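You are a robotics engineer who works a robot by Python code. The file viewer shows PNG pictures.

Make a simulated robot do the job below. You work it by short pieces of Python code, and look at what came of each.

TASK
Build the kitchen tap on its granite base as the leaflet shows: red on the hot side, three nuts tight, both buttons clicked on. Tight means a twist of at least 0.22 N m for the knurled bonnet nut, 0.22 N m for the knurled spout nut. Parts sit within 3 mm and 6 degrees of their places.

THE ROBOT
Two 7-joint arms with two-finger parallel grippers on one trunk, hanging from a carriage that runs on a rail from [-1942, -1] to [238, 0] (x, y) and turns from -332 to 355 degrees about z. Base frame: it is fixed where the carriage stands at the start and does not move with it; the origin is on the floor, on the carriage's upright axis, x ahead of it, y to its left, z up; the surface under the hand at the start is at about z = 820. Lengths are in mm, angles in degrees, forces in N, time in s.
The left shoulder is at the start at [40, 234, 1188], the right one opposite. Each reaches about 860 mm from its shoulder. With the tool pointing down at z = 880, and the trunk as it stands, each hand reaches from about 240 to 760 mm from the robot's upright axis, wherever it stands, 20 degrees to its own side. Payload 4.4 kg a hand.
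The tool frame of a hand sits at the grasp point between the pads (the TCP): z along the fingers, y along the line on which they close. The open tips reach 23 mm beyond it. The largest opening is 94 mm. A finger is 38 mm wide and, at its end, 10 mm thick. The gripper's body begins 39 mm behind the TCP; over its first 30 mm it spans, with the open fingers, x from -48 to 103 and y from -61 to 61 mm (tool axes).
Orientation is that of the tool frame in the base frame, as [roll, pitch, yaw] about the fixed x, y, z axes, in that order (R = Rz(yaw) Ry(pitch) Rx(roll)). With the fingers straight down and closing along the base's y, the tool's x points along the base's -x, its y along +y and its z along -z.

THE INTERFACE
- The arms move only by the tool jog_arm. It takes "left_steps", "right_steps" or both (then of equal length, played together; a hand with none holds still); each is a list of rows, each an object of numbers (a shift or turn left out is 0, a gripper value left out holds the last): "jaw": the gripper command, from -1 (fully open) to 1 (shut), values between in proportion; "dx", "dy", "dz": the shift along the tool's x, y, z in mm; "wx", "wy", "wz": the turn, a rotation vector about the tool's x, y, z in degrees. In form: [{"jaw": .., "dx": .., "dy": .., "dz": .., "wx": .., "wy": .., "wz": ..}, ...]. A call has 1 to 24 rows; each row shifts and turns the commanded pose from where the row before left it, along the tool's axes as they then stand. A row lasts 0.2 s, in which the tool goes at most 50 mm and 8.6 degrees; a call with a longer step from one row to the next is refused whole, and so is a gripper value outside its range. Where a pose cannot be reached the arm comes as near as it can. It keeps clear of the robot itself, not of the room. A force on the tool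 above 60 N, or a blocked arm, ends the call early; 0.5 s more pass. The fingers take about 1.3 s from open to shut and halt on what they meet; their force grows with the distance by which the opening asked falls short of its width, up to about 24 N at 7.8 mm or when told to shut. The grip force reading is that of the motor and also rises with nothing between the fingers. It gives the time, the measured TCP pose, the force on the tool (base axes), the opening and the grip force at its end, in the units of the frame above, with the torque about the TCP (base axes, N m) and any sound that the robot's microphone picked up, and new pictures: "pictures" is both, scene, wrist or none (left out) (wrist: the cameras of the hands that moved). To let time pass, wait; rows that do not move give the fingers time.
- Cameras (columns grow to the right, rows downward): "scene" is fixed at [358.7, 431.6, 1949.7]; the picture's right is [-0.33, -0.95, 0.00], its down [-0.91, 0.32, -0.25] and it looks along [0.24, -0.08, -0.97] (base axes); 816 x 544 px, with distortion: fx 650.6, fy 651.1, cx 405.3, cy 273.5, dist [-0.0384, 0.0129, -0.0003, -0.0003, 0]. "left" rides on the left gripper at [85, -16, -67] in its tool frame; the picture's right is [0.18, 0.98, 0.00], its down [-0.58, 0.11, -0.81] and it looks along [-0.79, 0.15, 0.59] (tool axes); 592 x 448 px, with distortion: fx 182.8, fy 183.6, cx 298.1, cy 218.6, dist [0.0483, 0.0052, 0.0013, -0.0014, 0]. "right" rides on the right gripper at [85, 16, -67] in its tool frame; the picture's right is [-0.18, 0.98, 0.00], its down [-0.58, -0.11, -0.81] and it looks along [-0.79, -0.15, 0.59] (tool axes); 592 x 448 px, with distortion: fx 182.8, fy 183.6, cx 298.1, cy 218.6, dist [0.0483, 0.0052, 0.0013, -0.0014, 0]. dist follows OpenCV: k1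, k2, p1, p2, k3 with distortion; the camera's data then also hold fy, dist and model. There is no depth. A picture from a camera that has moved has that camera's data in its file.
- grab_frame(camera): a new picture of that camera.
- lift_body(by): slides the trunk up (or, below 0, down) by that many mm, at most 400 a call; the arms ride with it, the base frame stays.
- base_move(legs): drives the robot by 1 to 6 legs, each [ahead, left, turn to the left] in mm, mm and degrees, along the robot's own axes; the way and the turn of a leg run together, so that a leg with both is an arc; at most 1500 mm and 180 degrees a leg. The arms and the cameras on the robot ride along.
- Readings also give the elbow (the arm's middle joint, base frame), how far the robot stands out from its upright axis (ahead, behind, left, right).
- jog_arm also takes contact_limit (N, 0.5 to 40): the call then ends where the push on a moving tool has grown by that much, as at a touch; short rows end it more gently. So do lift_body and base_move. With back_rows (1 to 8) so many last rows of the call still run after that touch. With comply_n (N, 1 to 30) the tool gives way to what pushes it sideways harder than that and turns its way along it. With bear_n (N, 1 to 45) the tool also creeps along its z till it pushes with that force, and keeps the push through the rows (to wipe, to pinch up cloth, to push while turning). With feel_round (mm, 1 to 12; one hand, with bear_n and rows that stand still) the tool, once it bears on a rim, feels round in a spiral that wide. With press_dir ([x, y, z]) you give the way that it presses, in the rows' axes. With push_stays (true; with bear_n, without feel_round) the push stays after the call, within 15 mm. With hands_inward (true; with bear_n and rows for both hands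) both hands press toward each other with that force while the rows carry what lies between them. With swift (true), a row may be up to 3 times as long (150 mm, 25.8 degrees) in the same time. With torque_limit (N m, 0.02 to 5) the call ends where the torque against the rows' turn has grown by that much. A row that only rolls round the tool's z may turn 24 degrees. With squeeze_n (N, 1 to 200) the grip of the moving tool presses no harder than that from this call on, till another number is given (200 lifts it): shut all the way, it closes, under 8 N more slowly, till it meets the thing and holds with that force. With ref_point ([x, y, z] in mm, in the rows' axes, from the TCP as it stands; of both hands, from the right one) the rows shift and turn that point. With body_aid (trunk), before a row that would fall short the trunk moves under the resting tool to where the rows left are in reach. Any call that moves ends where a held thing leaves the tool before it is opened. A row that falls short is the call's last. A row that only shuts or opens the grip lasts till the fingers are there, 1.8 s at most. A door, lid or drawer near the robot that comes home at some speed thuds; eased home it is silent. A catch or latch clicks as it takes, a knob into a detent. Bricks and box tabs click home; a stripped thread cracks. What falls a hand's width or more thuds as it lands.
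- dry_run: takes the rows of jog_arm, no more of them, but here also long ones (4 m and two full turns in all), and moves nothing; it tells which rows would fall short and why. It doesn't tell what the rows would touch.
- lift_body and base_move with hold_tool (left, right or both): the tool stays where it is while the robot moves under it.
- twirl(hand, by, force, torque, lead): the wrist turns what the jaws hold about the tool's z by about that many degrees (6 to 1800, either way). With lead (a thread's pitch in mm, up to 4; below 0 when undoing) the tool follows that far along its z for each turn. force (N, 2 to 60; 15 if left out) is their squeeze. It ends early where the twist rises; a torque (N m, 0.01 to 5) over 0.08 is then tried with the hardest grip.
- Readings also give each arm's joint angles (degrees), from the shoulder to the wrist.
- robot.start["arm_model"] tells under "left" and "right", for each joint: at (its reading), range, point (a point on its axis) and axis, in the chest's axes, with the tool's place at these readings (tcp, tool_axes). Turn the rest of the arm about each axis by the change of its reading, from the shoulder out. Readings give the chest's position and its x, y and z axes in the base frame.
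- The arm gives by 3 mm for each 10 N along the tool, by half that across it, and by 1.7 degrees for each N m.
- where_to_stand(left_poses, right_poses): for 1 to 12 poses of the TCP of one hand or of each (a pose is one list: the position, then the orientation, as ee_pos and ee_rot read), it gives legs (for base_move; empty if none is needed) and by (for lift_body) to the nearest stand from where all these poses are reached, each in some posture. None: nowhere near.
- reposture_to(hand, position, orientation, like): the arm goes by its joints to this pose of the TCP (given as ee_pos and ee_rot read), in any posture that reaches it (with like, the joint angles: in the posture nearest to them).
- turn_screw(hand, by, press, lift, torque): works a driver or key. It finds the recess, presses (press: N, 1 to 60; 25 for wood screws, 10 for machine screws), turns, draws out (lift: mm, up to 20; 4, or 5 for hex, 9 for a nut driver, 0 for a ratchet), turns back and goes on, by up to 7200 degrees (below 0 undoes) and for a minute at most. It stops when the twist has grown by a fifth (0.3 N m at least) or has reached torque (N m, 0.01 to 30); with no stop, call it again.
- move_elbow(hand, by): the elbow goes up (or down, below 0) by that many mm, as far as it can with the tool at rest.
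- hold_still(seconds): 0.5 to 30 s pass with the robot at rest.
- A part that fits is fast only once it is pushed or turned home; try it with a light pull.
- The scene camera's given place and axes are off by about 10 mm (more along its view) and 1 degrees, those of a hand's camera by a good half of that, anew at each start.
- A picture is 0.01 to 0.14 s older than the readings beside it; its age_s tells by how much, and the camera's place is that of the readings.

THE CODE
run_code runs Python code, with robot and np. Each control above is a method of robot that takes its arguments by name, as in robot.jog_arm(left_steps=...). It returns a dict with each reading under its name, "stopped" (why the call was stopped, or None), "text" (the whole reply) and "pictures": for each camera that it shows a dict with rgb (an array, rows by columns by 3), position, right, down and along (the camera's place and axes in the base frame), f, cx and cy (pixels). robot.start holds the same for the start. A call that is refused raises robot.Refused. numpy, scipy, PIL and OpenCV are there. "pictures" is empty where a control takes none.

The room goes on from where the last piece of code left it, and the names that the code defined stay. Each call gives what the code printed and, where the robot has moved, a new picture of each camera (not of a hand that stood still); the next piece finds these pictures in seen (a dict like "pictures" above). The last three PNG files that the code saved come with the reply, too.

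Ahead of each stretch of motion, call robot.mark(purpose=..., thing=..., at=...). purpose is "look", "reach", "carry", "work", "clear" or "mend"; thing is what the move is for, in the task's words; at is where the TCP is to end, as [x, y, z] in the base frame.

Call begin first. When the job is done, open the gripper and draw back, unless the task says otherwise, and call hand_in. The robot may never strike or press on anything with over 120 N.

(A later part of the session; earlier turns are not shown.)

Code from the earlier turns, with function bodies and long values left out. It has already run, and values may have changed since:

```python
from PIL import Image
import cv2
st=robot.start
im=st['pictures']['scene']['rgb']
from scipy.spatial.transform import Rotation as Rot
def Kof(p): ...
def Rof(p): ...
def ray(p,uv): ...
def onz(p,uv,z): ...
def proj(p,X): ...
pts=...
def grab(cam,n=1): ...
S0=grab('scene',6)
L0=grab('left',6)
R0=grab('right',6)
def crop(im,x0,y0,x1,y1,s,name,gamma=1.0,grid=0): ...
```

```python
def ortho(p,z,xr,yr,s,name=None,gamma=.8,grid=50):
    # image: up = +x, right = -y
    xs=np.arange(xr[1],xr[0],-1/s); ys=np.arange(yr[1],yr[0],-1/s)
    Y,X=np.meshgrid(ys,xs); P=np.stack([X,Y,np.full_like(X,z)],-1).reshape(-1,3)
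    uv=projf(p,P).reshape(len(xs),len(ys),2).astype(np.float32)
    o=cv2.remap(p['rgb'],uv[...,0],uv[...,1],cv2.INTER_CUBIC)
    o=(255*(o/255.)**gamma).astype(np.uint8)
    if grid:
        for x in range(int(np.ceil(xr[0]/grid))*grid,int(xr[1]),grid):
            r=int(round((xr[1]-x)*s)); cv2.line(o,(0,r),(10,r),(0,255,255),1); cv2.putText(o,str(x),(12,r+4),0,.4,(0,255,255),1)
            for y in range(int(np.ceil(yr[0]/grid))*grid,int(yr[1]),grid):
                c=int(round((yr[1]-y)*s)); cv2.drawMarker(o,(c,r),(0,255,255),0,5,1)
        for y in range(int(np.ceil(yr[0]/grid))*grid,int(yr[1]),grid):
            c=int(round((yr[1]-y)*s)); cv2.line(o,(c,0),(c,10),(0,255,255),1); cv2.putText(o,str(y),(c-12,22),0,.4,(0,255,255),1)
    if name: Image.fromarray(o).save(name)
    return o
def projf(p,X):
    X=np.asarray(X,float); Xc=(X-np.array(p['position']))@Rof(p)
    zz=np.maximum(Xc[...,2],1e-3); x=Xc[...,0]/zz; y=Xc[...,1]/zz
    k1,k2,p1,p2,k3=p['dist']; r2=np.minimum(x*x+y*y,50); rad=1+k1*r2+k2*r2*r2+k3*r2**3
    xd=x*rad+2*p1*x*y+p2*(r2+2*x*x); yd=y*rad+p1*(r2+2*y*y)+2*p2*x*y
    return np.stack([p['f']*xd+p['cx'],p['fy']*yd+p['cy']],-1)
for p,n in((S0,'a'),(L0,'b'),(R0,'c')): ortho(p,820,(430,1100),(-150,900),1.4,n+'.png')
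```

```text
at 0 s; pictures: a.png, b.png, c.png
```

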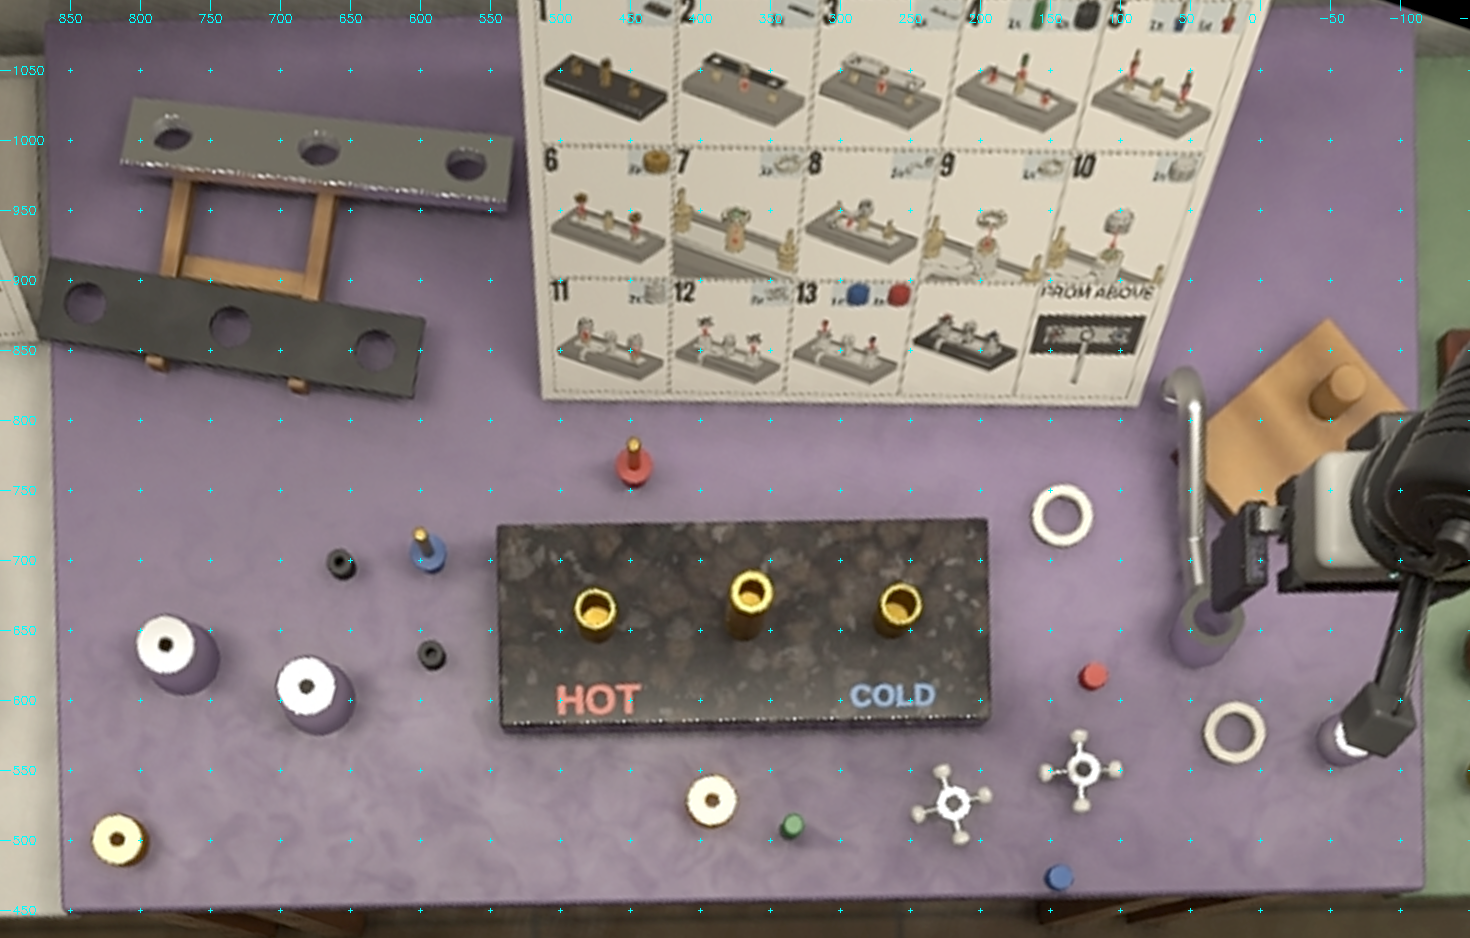

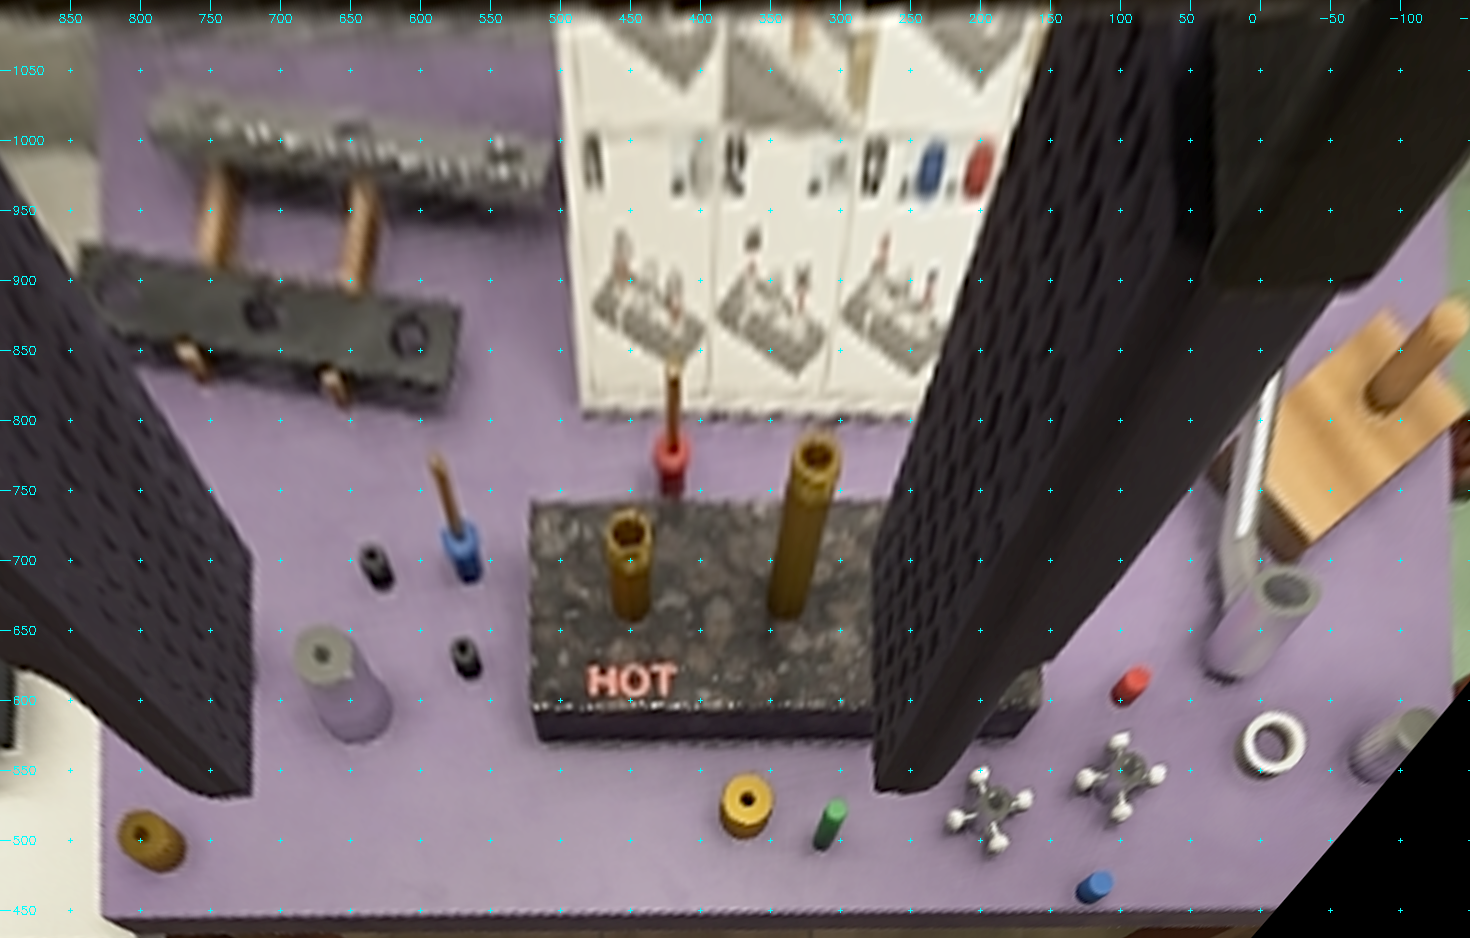

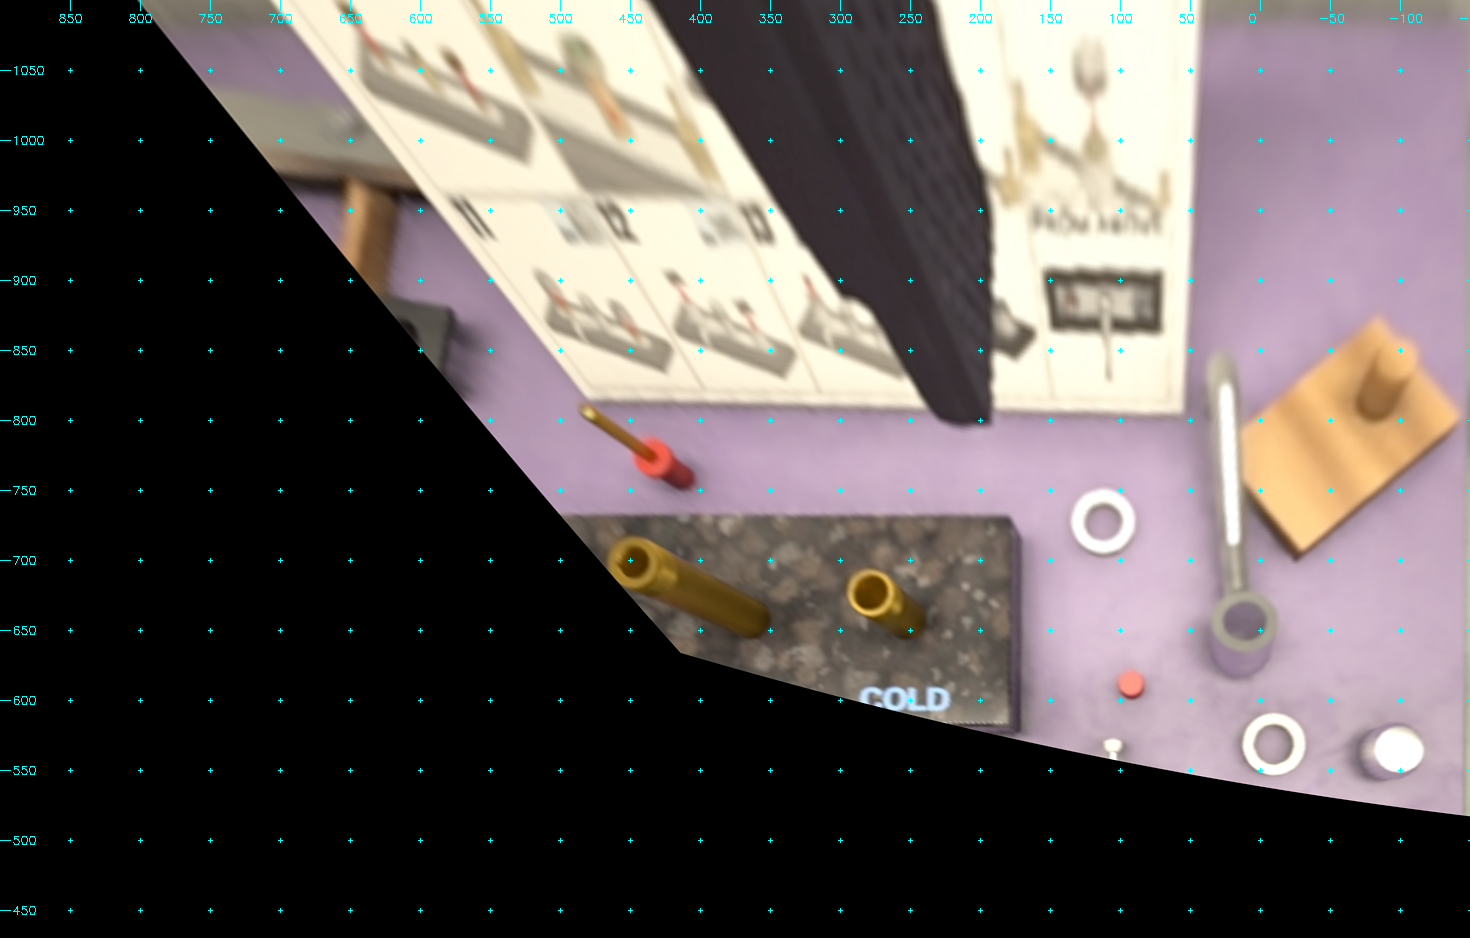

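```python
from scipy.optimize import least_squares
for p,c in ((S0,'scene'),(L0,'left'),(R0,'right')): p['cam']=c
CAL={'scene':np.zeros(6),'left':np.zeros(6),'right':np.zeros(6)}
def cor(p,cal=None,extra=None):
    c=(cal or CAL)[p['cam']]
    if extra is not None: c=c+extra
    R=Rof(p); q=dict(p); q['position']=np.array(p['position'],float)+R@c[:3]
    R2=R@Rot.from_rotvec(np.radians(c[3:])).as_matrix(); q['right'],q['down'],q['along']=R2.T; return q
def o2px(p,cr): return projf(p,[1100-cr[1]/1.4,900-cr[0]/1.4,820])
raw=dict(ring2=((1234,732),(1273,742),(1273.5,744)),ring1=((1062,515),None,(1103,521)),redbtn=((1094,676),(1137,679),(1130.5,683)),bluebtn=((1060,877),(1101,883),None),
hot=((595,607),(629,531),None),mid=((751,592),(817,455),(635,562)),cold=((901,603),None,(870,592)),redtip=((634,444),(674,362),(586,411)),bluetip=((419,535),(436,461),None),
nut2=((711,800),(748,799),None),nut1=((117,839),(141,834),None),bell2=((306,686),(322,654),None),green=((793,825),(836,808),None),lfBL=((542,399),(582,414),(587,400)),lfBR=((1140,405),None,(1183,413)),
spout=((1212,620),(1287,590),(1244,620)),bBL=((497,525),(530,500),None),bBR=((987,518),None,(1009,516)),bFR=((989,717),None,(1009,724)),bFL=((501,723),(533,707),None),
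gM=((230,326),(260,314),None),gR=((375,350),(409,335),None),gBR=((425,318),(461,306),(454,310)),dM=((319,147),(352,132),None),dR=((466,163),(505,155),None),tFL=((63,913),(102,913),None),
wood=((1328,319),(1386,311),(1377,317)),peg=((1347,380),(1450,318),(1400,352)),h1=((953,803),(996,801),None),h2=((1083,769),(1130,767),None),seat1=((339,561),(371,555),None),seat2=((430,653),(464,648),None))
OBS=[]
for k,v in raw.items():
    for p,cr in zip((S0,L0,R0),v):
        if cr: OBS.append((k,p,o2px(p,cr),0.6))
def tri(obs,cal=None):
    A=np.zeros((3,3));b=np.zeros(3)
    for p,uv in obs:
        q=cor(p,cal); d=ray(q,uv); M=np.eye(3)-np.outer(d,d); w=1; A+=M; b+=M@q['position']
    return np.linalg.solve(A,b)
def bundle(OBS,verbose=True):
    names=sorted({o[0] for o in OBS}); cams=['scene','left','right']
    X0=[tri([(o[1],o[2]) for o in OBS if o[0]==n]) for n in names]
    x0=np.concatenate([CAL[c] for c in cams]+X0)
    sig=np.array([7,7,12,.8,.8,.8]+[3.5,3.5,3.5,.45,.45,.45]*2)
    pics={id(o[1]):o[1] for o in OBS}
    grp={i:[j for j,o in enumerate(OBS) if id(o[1])==i] for i in pics}
    idx=np.array([names.index(o[0]) for o in OBS]); UV=np.array([o[2] for o in OBS]); SG=np.array([o[3] for o in OBS])
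    def f(x):
        cal={c:x[6*i:6*i+6] for i,c in enumerate(cams)}; X=x[18:].reshape(-1,3); r=np.zeros((len(OBS),2))
        for i,js in grp.items(): r[js]=(projf(cor(pics[i],cal),X[idx[js]])-UV[js])/SG[js,None]
        return np.concatenate([r.ravel(),x[:18]/sig])
    s=least_squares(f,x0,loss='soft_l1',f_scale=2)
    cal={c:s.x[6*i:6*i+6] for i,c in enumerate(cams)}; X=dict(zip(names,s.x[18:].reshape(-1,3)))
    r=s.fun[:2*len(OBS)].reshape(-1,2)*SG[:,None]
    if verbose:
        print(cal,'rms',np.sqrt((r**2).mean()))
        for n in names: print(n,X[n],np.round([np.linalg.norm(r[j]) for j,o in enumerate(OBS) if o[0]==n],1))
    return cal,X
CAL,PX=bundle(OBS)
```

```text
{'scene': array([ 4.58, -3.37, -1.02,  0.05,  1.07,  0.43]), 'left': array([ 1.01,  0.67,  0.33, -0.06, -0.19, -0.14]), 'right': array([ 0.02, -1.02, -0.31, -0.07,  0.41, -0.13])} rms 0.20552870007147767
bBL [713.87 515.37 846.02] [0.1 0.1]
bBR [715.05 173.47 847.54] [0.5 0.4]
bFL [576.36 514.27 844.14] [0.2 0.3]
bFR [577.04 172.9  846.27] [0. 0.]
bell2 [600.45 647.62 856.65] [0.1 0.2]
bluebtn [465.7  119.49 830.19] [0.2 0.1]
bluetip [696.56 565.3  880.18] [0.  0.1]
cold [645.34 241.43 889.58] [0.2 0.1]
dM [983.86 638.4  833.71] [0.2 0.5]
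dR [974.26 535.46 830.26] [0. 0.]
gBR [864.97 565.51 831.19] [0.1 0.3 0.1]
gM [858.96 702.61 832.79] [0.2 0.5]
gR [840.72 600.46 835.12] [0. 0.]
green [501.84 312.32 854.26] [0.1 0.1]
h1 [518.4  196.92 836.89] [0. 0.]
h2 [541.58 104.66 837.29] [0.1 0.1]
hot [644.95 447.01 888.14] [0. 0.]
lfBL [811.55 484.48 819.69] [0.2 0.7 0.2]
lfBR [803.22  57.3  823.19] [0.4 0.5]
mid [645.54 344.43 922.55] [0.6 0.3 0.1]
nut1 [499.08 786.95 831.49] [0.4 0.5]
nut2 [522.81 367.4  832.15] [0.2 0.3]
peg [801.7  -71.5  870.88] [0.4 0.2 0.8]
redbtn [609.    93.56 829.78] [0.2 0.1 0.1]
redtip [757.72 419.36 879.05] [0.2 0.3 0.1]
ring1 [724.95 114.03 824.29] [0.1 0.1]
ring2 [568.25  -7.08 825.41] [0.4 0.2 0.2]
seat1 [694.23 628.58 830.26] [0.1 0.2]
seat2 [628.87 564.93 830.55] [0.1 0.2]
spout [641.41  19.73 859.17] [0.6 0.1 0.5]
tFL [449.91 829.86 816.7 ] [0.6 0.7]
wood [858.06 -73.42 836.85] [0.2 0.3 0.2]
at 0 s; pictures: none, as the robot has not moved
```

```python
TL=tri([(S0,(226.3,66)),(R0,(569.3,293.3))]); print('leaflet TL',TL)
Sc=cor(S0)
def a2px(c,r,x0=70,y0=120,s=7): return (x0+c/s-.5,y0+r/s-.5)
g_px=[a2px(*q) for q in [(106,741),(1130,574),(1153,776),(121,950)]]
gh_px=[a2px(*q) for q in [(226,824),(624,758),(1020,693)]]
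G=np.array([onz(Sc,u,833) for u in g_px]); GH=np.array([onz(Sc,u,833) for u in gh_px])
print(G,GH,[np.linalg.norm(G[i]-G[(i+1)%4]) for i in range(4)],np.linalg.norm(GH[0]-GH[2]))
d_px=[a2px(*q) for q in [(235,295),(1229,81),(1254,234),(238,459)]]
dh_px=[a2px(*q) for q in [(356,347),(742,264),(1127,181)]]
def fitplate(W):
    def f(x):
        R=Rot.from_euler('yz',[x[3],x[4]],degrees=True).as_matrix(); L=x[5]
        M=np.array([[W/2,L/2,0],[W/2,-L/2,0],[-W/2,-L/2,0],[-W/2,L/2,0],[0,101.6,0],[0,0,0],[0,-101.6,0]])
        return np.concatenate([(projf(Sc,M@R.T+x[:3])-np.array(d_px+dh_px)).ravel(),[(x[2]-833)/4]])
    s=least_squares(f,[984,638,833,12,-6,265]); return s.x,np.abs(s.fun).max()
for W in (52,54,56,58): print(W,fitplate(W))
AM=st['arm_model']
def fk(side,q):
    m=AM[side]; R=np.eye(3); t=np.zeros(3); pts=[]
    for i in range(7):
        a=np.array(m['axis'][i]); a=a/np.linalg.norm(a); p=np.array(m['point'][i]); pts.append(R@p+t)
        Ri=Rot.from_rotvec(a*np.radians(q[i]-m['at'][i])).as_matrix(); t=t+R@(p-Ri@p); R=R@Ri
    return R@np.array(m['tcp'])+t, R@np.array(m['tool_axes']).T, np.array(pts)
for e in (2,10,20,30,40,60,100,144):
    q=np.array(AM['left']['at']); q[3]=e; _,_,P=fk('left',q); print(e,np.linalg.norm(P[5]-P[1]))
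def Rt(psi,tilt=0,roll=0):
    # tool down, tool x at azimuth psi; tilt about tool y, roll about tool x
    return Rot.from_euler('z',psi,degrees=True).as_matrix()@np.diag([1.,-1,-1])@Rot.from_euler('x',roll,degrees=True).as_matrix()@Rot.from_euler('y',tilt,degrees=True).as_matrix()
def eul(R): return Rot.from_matrix(R).as_euler('xyz',degrees=True)
def pose6(p,R): return [float(v) for v in list(p)+list(eul(R))]
for off in (0,30,60,80,100):
  for tilt in (0,10,20):
    R=Rt(84,tilt); p=np.array([984-off*.1,638-off,822])-R[:,2]*23
    try: r=robot.where_to_stand(left_poses=[pose6(p,R)]); print(off,tilt,R[:,2],r.get('legs'),r.get('by'))
    except Exception as e: print(off,tilt,e)
print(r['text'])
```

```text
leaflet TL [ 962.93  481.7  1084.2 ]
[[908.6  827.99 833.  ]
 [864.13 564.88 833.  ]
 [808.66 574.38 833.  ]
 [851.91 836.66 833.  ]] [[876.03 803.56 833.  ]
 [859.05 702.08 833.  ]
 [841.98 600.72 833.  ]] [np.float64(266.84720763846485), np.float64(56.27354852126698), np.float64(265.82188405522515), np.float64(57.35136065036796)] 205.6822021644894
52 (array([982.33, 638.32, 834.65,  10.67,  -6.02, 269.81]), np.float64(1.1377521575278706))
54 (array([982.37, 638.32, 834.59,  12.85,  -5.99, 269.81]), np.float64(1.142805066039216))
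56 (array([982.42, 638.33, 834.54,  14.83,  -5.97, 269.81]), np.float64(1.1475278211276247))
58 (array([982.46, 638.33, 834.49,  16.66,  -5.95, 269.81]), np.float64(1.1519752986643539))
2 701.0772208404437
10 702.8934650788739
20 700.372056879989
30 692.5466154971672
40 679.4776009189782
60 638.0531083639999
100 499.3578952682308
144 279.76925159018253
0 0 [ 0.  0. -1.] None None
0 10 [ 0.02  0.17 -0.98] None None
0 20 [ 0.04  0.34 -0.94] None None
30 0 [ 0.  0. -1.] None None
30 10 [ 0.02  0.17 -0.98] None None
30 20 [ 0.04  0.34 -0.94] None None
60 0 [ 0.  0. -1.] None None
60 10 [ 0.02  0.17 -0.98] None None
60 20 [ 0.04  0.34 -0.94] None None
80 0 [ 0.  0. -1.] None None
80 10 [ 0.02  0.17 -0.98] None None
80 20 [ 0.04  0.34 -0.94] [[235.2, 0.1, 0.0], [0.0, 0.0, -30.0]] -200.0
100 0 [ 0.  0. -1.] None None
100 10 [ 0.02  0.17 -0.98] [[235.2, 0.1, 0.0], [0.0, 0.0, -30.0]] -200.0
100 20 [ 0.04  0.34 -0.94] [[235.2, 0.1, 0.0], [0.0, 0.0, -30.0]] -200.0
legs: [[235.2, 0.1, 0.0], [0.0, 0.0, -30.0]]
by: -200.0
at 0 s; pictures: scene
```

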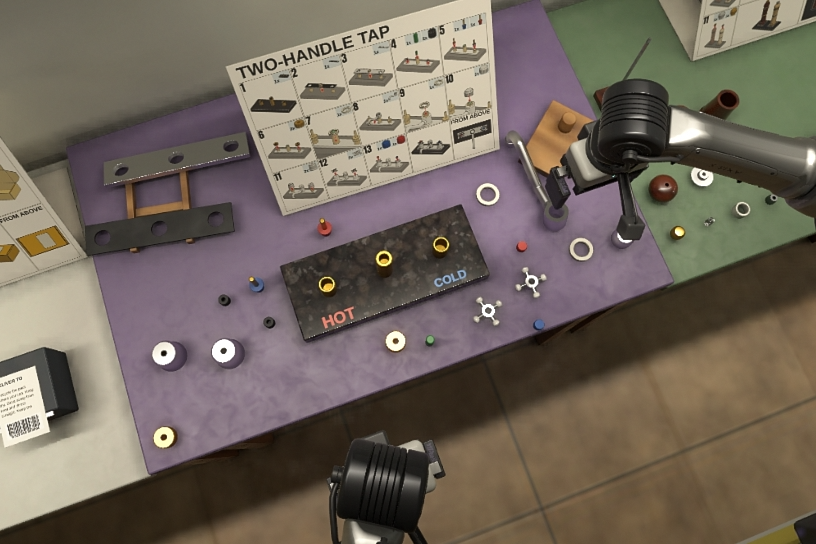

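```python
def chain(side,r):
    q=r[side+'_joint angles']; t,R,P=fk(side,q); C=np.array(r['chest position']); A=np.array(r['chest axes']).T
    return np.vstack([P,t])@A.T+C
def draw(p,box,s,name,lines=(),marks=(),gamma=.7,grid=10,corr=True):
    q=cor(p) if corr else p
    x0,y0,x1,y1=[int(v) for v in box]; x0=max(0,x0); y0=max(0,y0)
    c=crop(p,x0,y0,x1,y1,s,None,gamma,grid).copy()
    for L in lines:
        col=(0,255,0)
        if isinstance(L,tuple): L,col=L
        uv=(projf(q,L)-[x0-.5,y0-.5])*s-.5
        cv2.polylines(c,[np.round(np.clip(uv,-1e4,1e4)*16).astype(np.int32)],False,col,1,cv2.LINE_AA,4)
    for m in marks:
        uv=(projf(q,m)-[x0-.5,y0-.5])*s-.5; cv2.drawMarker(c,tuple(int(round(v)) for v in np.clip(uv,-1e4,1e4)),(255,0,255),0,9,1)
    if name: Image.fromarray(c).save(name)
    return c
def circ(c,r,R=None,n=48):
    a=np.linspace(0,2*np.pi,n+1); P=np.stack([r*np.cos(a),r*np.sin(a),0*a],1)
    return (P if R is None else P@R.T)+np.array(c,float)
def sph(p,c,r):
    d=np.array(c)-cor(p)['position']; d/=np.linalg.norm(d); a=np.cross(d,[1,0,0]); a/=np.linalg.norm(a); return circ(c,r,np.array([a,np.cross(d,a),d]).T)
cr=chain('right',st); cl=chain('left',st); print(cr,cl)
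draw(S0,(520,50,816,270),4.5,'a.png',[cr,sph(S0,cr[5],45),sph(S0,cr[4],45)],cr,.5)
draw(S0,(300,410,470,544),6,'b.png',[cl,sph(S0,cl[5],45)],cl,.5)
```

```text
[[  41.   -160.9  1188.1 ]
 [  41.   -233.9  1188.1 ]
 [ 152.89 -234.48 1197.7 ]
 [ 413.86 -204.94 1225.25]
 [ 492.29 -132.1  1244.38]
 [ 601.48   55.99 1285.43]
 [ 601.49   56.08 1230.43]
 [ 601.53   56.25 1123.43]] [[  41.    161.9  1188.1 ]
 [  41.    234.8  1188.1 ]
 [  32.49  342.08 1220.46]
 [  42.97  592.64 1303.19]
 [ 146.35  562.76 1318.47]
 [ 334.48  446.34 1326.58]
 [ 334.49  446.38 1271.58]
 [ 334.5   446.44 1164.58]]
at 0 s; pictures: a.png, b.png
```

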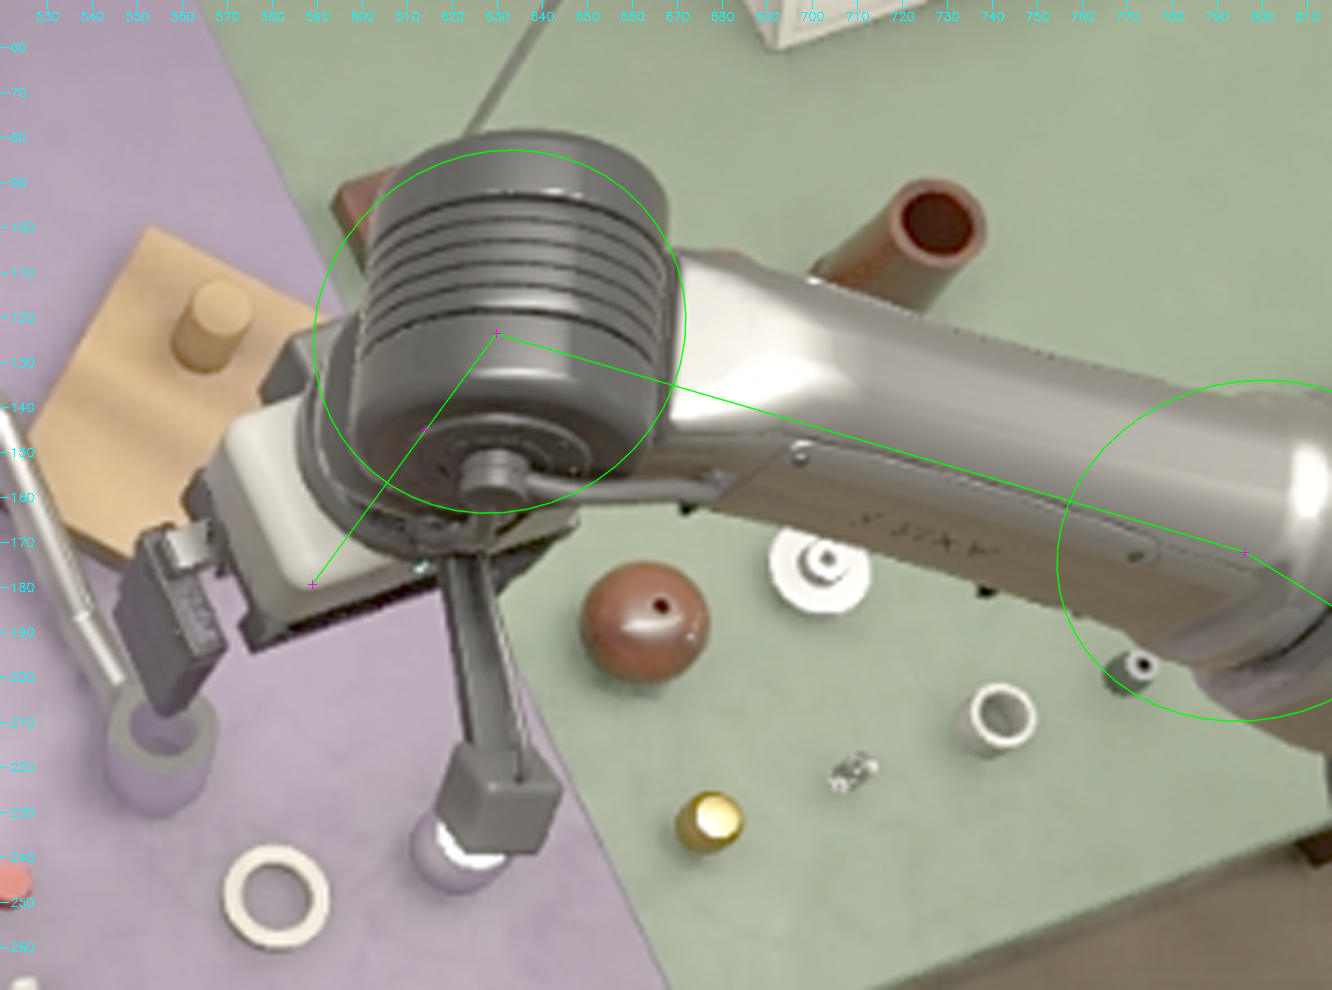

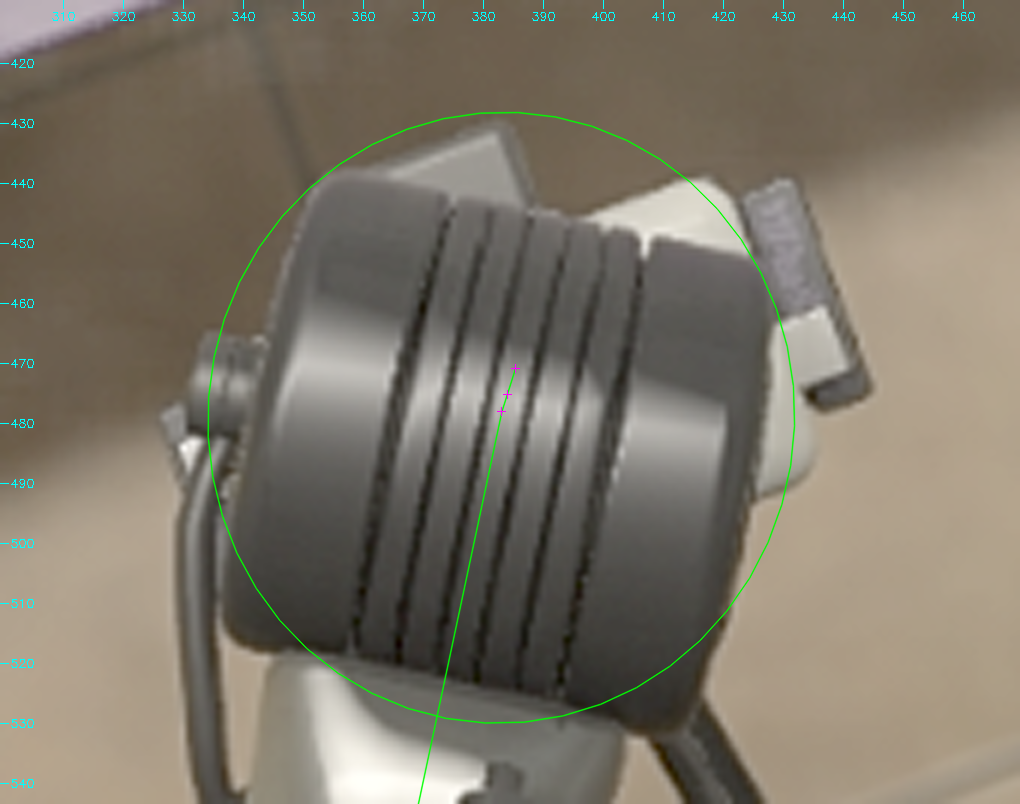

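```python
crop(S0,700,440,816,544,7,'a.png',.6,10)
crop(L0,0,0,592,448,2.2,'b.png',.55)
crop(R0,0,0,300,330,3.5,'c.png',.7)
for z in (0,400,820,1100): print(z,onz(Sc,(770,537),z),onz(Sc,(815,513),z))
print('rod top',tri([(S0,(649,39)),(L0,(11,245))]))
def segdist(a,b,c,d):
    s=np.linspace(0,1,200)[:,None]; P=a+(b-a)*s; u=(d-c); t=np.clip((P-c)@u/(u@u),0,1)[:,None]; D=np.linalg.norm(P-(c+t*u),axis=1); return D.min(),s[D.argmin(),0]
LE=(np.array([811.5,484.5,820]),TL)
def world(base,q,side='left'):
    x,h,z=base; A=Rot.from_euler('z',h,degrees=True).as_matrix(); C=np.array([x,0,z]); t,R,P=fk(side,q); return A@t+C,A@R,P@A.T+C
def ik(base,p,R,q0,ez=None,side='left',w=0.02):
    lo,hi=np.array(AM[side]['range']).T
    def f(q):
        t,Rq,P=world(base,q,side); r=[t-p,Rot.from_matrix(Rq@R.T).as_rotvec()*300,(q-q0)*w]
        if ez is not None: r.append([(P[3,2]-ez)*.3])
        return np.concatenate(r)
    s=least_squares(f,np.clip(q0,lo+.1,hi-.1),bounds=(lo,hi)); return s.x,np.linalg.norm(s.fun[:6])
qs=np.array(AM['left']['at'])
for h in (-30,-38):
 for zc in (1010,1060):
  for s_,tilt in ((40,8),(50,8),(60,8),(70,8)):
    R=Rt(84,tilt); p=np.array([982.4-s_*.105,638.3-s_*.995,823.5])-R[:,2]*23
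    for ez in (1060,):
        q,e=ik((238,h,zc),p,R,np.array([10,80,0,40,100,-90,-110.]),ez=zc+20); _,_,P=world((238,h,zc),q)
        print(h,zc,s_,tilt,q.round(0),round(e,1),'W',P[5].round(),'clear',np.round(segdist(P[4],P[5],*LE),2))
```

```text
0 [-254.25 -499.71    0.  ] [-242.57 -655.54    0.  ]
400 [-128.34 -309.91  400.  ] [-119.06 -433.8   400.  ]
820 [   3.86 -110.62  820.  ] [  10.63 -200.97  820.  ]
1100 [  92.     22.24 1100.  ] [  97.1   -45.76 1100.  ]
rod top [ 852.39 -218.68  973.9 ]
-30 1010 40 8 [  86.   64.  -17.    3.   14.  -86. -129.] 1.8 W [ 974.  572. 1007.] clear [41.77  0.54]
-30 1010 50 8 [ 107.   73. -132.   25.  109.  -80. -116.] 0.2 W [ 974.  563. 1007.] clear [55.53  0.63]
-30 1010 60 8 [ 108.   76. -125.   31.  100.  -81. -112.] 0.0 W [ 973.  553. 1007.] clear [52.49  0.67]
-30 1010 70 8 [ 109.   77. -123.   36.   97.  -82. -108.] 0.0 W [ 972.  543. 1007.] clear [47.31  0.7 ]
-30 1060 40 8 [ 100.   70. -147.   22.  129.  -72. -119.] 6.0 W [ 970.  569. 1008.] clear [59.4   0.64]
-30 1060 50 8 [ 103.   71. -147.   26.  125.  -72. -117.] 2.8 W [ 972.  561. 1007.] clear [54.87  0.66]
-30 1060 60 8 [ 107.   72. -147.   30.  121.  -72. -114.] 1.0 W [ 973.  552. 1007.] clear [50.25  0.69]
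-30 1060 70 8 [ 110.   74. -147.   35.  117.  -71. -110.] 0.2 W [ 972.  543. 1007.] clear [45.    0.71]
-38 1010 40 8 [ -45.   98.   17.   25.  111.  -79. -119.] 0.1 W [ 975.  573. 1007.] clear [59.36  0.59]
-38 1010 50 8 [ -26.   95.    7.   32.  101.  -81. -115.] 0.1 W [ 974.  563. 1007.] clear [57.6   0.64]
-38 1010 60 8 [  -4.   94.  -11.   37.   97.  -82. -111.] 0.0 W [ 973.  553. 1007.] clear [53.14  0.67]
-38 1010 70 8 [  15.   94.  -28.   41.   95.  -82. -108.] 0.1 W [ 972.  543. 1007.] clear [47.39  0.7 ]
-38 1060 40 8 [ -63.  106.  -18.   25.  164.  -67. -128.] 1.8 W [ 974.  572. 1007.] clear [49.31  0.6 ]
-38 1060 50 8 [ -49.  100.   -3.   30.  134.  -69. -119.] 0.2 W [ 974.  563. 1007.] clear [52.75  0.64]
-38 1060 60 8 [ -34.   97.   -5.   36.  119.  -70. -113.] 0.1 W [ 973.  553. 1007.] clear [50.71  0.68]
-38 1060 70 8 [ -19.   96.  -14.   40.  112.  -72. -109.] 0.0 W [ 972.  543. 1007.] clear [45.8   0.71]
at 0 s; pictures: a.png, b.png, c.png
```

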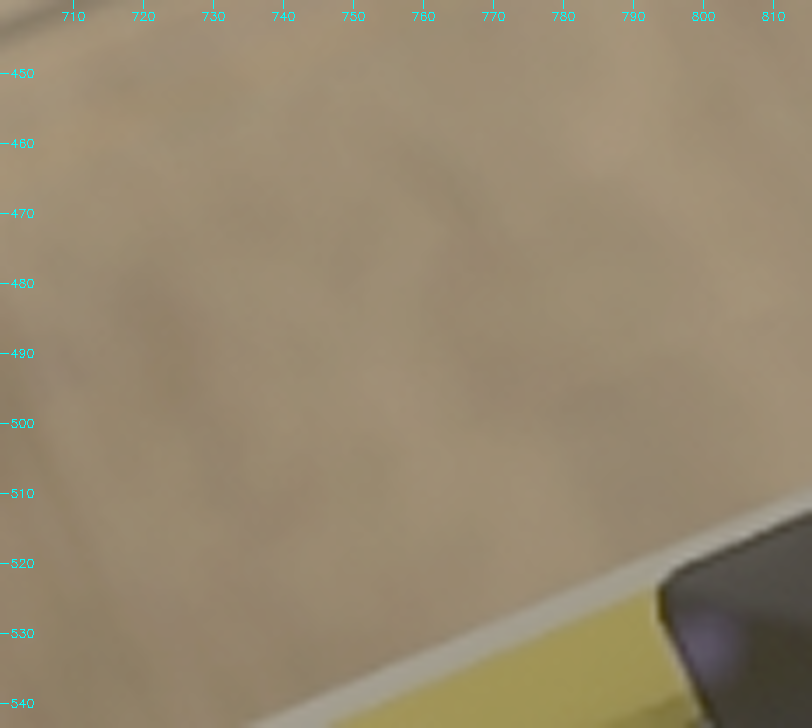

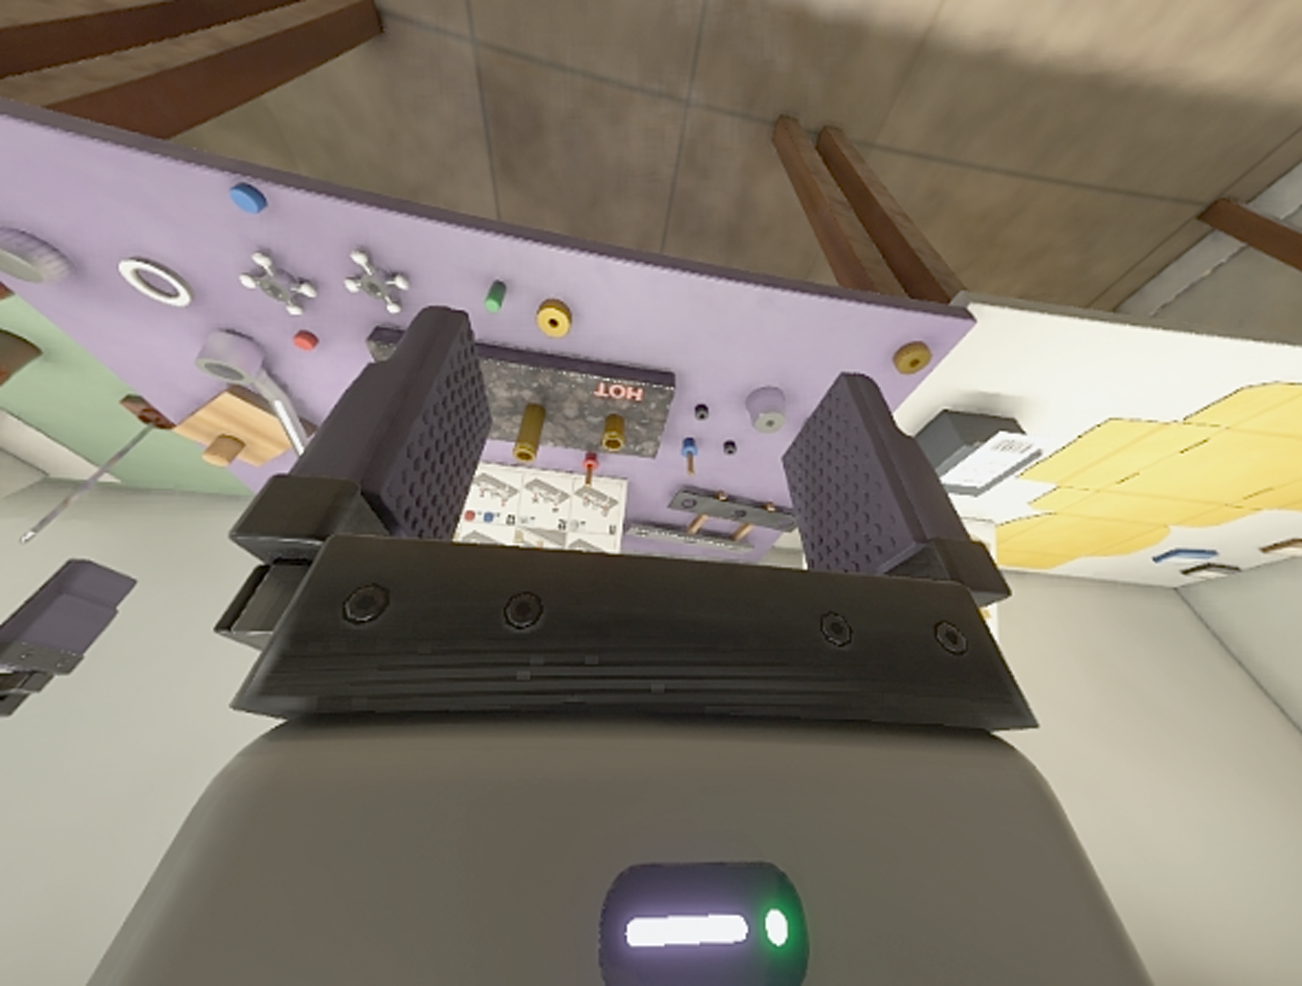

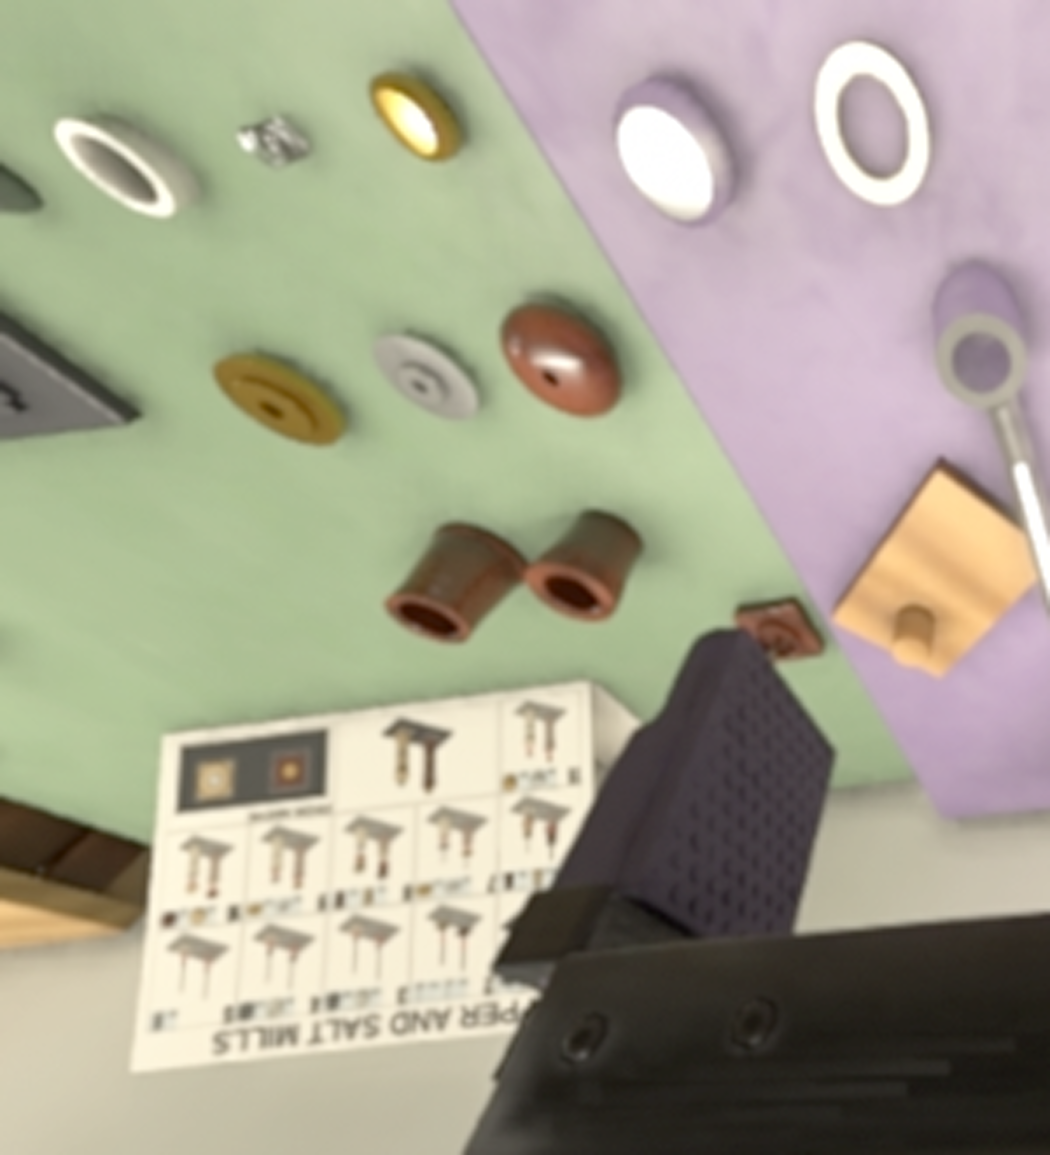

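```python
LAST=dict(st); PSI={'left':180.,'right':180.}; PICS=[]
def Rmeas(side='left',r=None): return Rot.from_euler('xyz',(r or LAST)[side+'_ee_rot'],degrees=True).as_matrix()
def cur6(side='left',r=None):
    r=r or LAST; R=Rmeas(side,r)
    a=Rot.from_matrix(R@np.diag([1.,-1,-1])).as_euler('ZXY',degrees=True)  # psi, roll, -tilt
    psi=a[0]+360*round((PSI[side]-a[0])/360)
    return np.array(list(r[side+'_ee_pos'])+[psi,-a[2],a[1]])
assert np.allclose(Rt(33,7,-4),Rot.from_euler('ZXY',[33,-4,-7],degrees=True).as_matrix()@np.diag([1.,-1,-1]))
def full(w,prev):
    w=list(w); return np.array(w+list(prev[len(w):4])+[0,0][max(0,len(w)-4):] if len(w)<4 else w+[0,0][len(w)-4:],float)
def path(wps,side='left',v=45,wv=8.2,blend=40,n=None,start=None,ease=True):
    P=[cur6(side) if start is None else np.array(start,float)]
    for w in wps: P.append(full(w,P[-1]))
    D=[P[0]]
    for i in range(1,len(P)-1):
        a,b,c=P[i-1],P[i],P[i+1]
        la=max(np.linalg.norm((b-a)[:3]),1e-6); lc=max(np.linalg.norm((c-b)[:3]),1e-6)
        bl=blend[i-1] if isinstance(blend,(list,tuple)) else blend
        p0=b+(a-b)*min(bl/la,.5); p2=b+(c-b)*min(bl/lc,.5)
        D+= [(1-t)**2*p0+2*t*(1-t)*b+t*t*p2 for t in np.linspace(0,1,12)]
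    D.append(P[-1]); D=np.array(D)
    dd=np.diff(D,axis=0); cost=np.maximum(np.linalg.norm(dd[:,:3],axis=1)/v,np.linalg.norm(dd[:,3:],axis=1)/wv)+1e-9
    S=np.concatenate([[0],np.cumsum(cost)])
    def prof(n):
        w=np.ones(n)
        if ease and n>=3: w[0]=.5; w[-1]=.4
        if ease and n>=6: w[1]=.9; w[-2]=.75; w[-1]=.3
        return w
    if n is None:
        n=1
        while prof(n).sum()<S[-1]: n+=1
    u=np.cumsum(prof(n)); u=u/u[-1]*S[-1]
    return np.vstack([P[0],np.array([np.interp(u,S,D[:,k]) for k in range(6)]).T])
def rows_of(Q,jaw=None,jaw_at=0):
    rows=[]
    for i,(a,b) in enumerate(zip(Q[:-1],Q[1:])):
        Ra,Rb=Rt(*a[3:]),Rt(*b[3:]); d=Ra.T@(b[:3]-a[:3]); w=np.degrees(Rot.from_matrix(Ra.T@Rb).as_rotvec())
        r=dict(zip(('dx','dy','dz','wx','wy','wz'),[round(float(x),4) for x in list(d)+list(w)]))
        if jaw is not None and i>=jaw_at: r['jaw']=float(np.clip(1-jaw/47.,-1,1))
        rows.append(r)
    return rows
def upd(r,side='left',quiet=False):
    global LAST
    LAST=r
    for c,p in r.get('pictures',{}).items(): p['cam']=c
    if not quiet:
        extra=[l for l in r['text'].split('\n') if not any(l.startswith(k) for k in ('t:','left_','right_','trunk','robot x','stands','chest','at '))]
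        print('t %.1f'%r['t'],cur6(side),'F',r[side+'_force'],'T',r[side+'_wrist_torque'],'w',r[side+'_grip_width'],'gf',r[side+'_gripper_force'],'| stop:',r['stopped'],'|',' ; '.join(extra))
    return r
def go(wps,side='left',jaw=None,jaw_at=0,v=45,wv=8.2,blend=40,n=None,tail=0,dry=False,ease=True,**kw):
    Q=path(wps,side,v,wv,blend,n,ease=ease); rows=rows_of(Q,jaw,jaw_at)+[{'dx':0}]*tail
    if dry:
        r=robot.dry_run(**{side+'_steps':rows[:24]}); print(len(rows),'rows:',r['text'][:700]); return r
    for i in range(0,len(rows),24):
        r=robot.jog_arm(**{side+'_steps':rows[i:i+24]},**kw)
        PSI[side]=Q[min(i+24,len(Q)-1)][3]
        upd(r,side)
        if r['stopped']: break
    return r
def shot(name=None,n=3,cam='left'):
    p=grab(cam,n); p['cam']=cam; p['r']={k:v for k,v in LAST.items() if k!='pictures'}; p['name']=name; PICS.append(p); return p
def joints(): print(LAST['left_joint angles'],'elbow',LAST['left_elbow'],'chest',LAST['chest position'],LAST['robot x, y, heading'])
print(cur6('left'),cur6('right'))
r=go([(350,-380,1170)],'right',dry=True); print(r.keys())
```

```text
[ 333.5  445.8 1164.5  179.9    0.1   -0.1] [ 600.3   54.6 1122.3  180.1   -0.     0. ]
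13 rows: every row is in reach
dict_keys(['stopped', 'text', 'every row is in reach', 'pictures'])
at 0 s; pictures: scene
```

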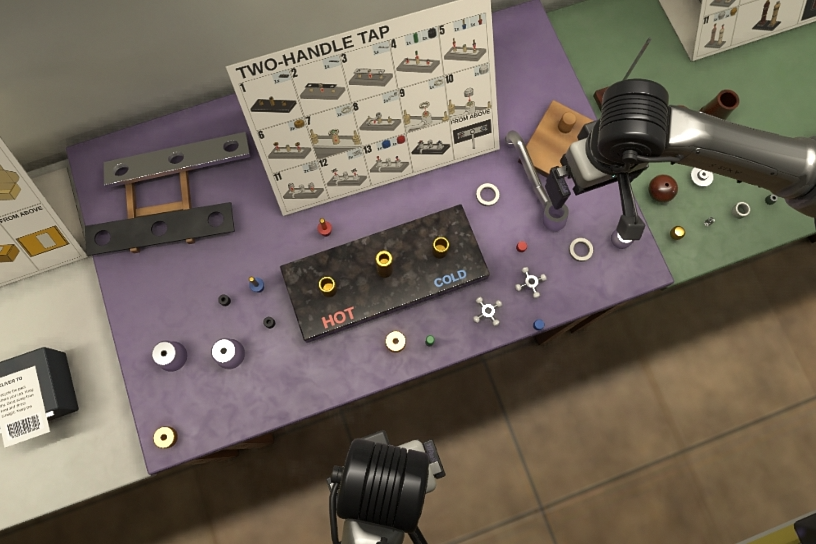

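```python
robot.mark(purpose='clear',thing='right hand out of the way of the tap parts',at=[350,-380,1170])
go([(350,-380,1170)],'right'); print(LAST['right_joint angles'],LAST['right_elbow'])
S1=shot('S1',5,'scene')
robot.mark(purpose='reach',thing='gasket',at=[673,345,1164])
r=upd(robot.base_move(legs=[[235,0,0],[0,0,-15]])); joints()
L1=shot('L1',4)
crop(S1,440,60,700,330,4.5,'a.png',.8,10)
crop(L1,0,0,592,330,2.5,'b.png',.8,20)
```

```text
t 3.1 [ 350.3 -378.5 1170.5  180.1   -0.    -0.1] F [-0.5, -0.1, -0.4] T [0.0, 0.02, 0.03] w 94.0 gf 0.1 | stop: None | right joints allow a turn about the tool's z of: [300.0, -40.0]
[102.9, 79.3, -76.4, 126.6, -71.7, 109.2, -129.3] [134.3, -598.3, 1219.0]
t 5.9 [ 672.2  345.2 1164.6  165.     0.1   -0.1] F [0.3, -0.4, 0.4] T [-0.01, 0.02, 0.0] w 94.3 gf 0.0 | stop: None | 
[14.8, 107.4, -1.0, 123.7, 111.8, -92.2, 31.7] elbow [426.6, 560.9, 1300.8] chest [235.3, -0.5, 1186.8] [234.2, -1.2, -14.8]
at 6 s; pictures: scene, right, left, a.png, b.png
```

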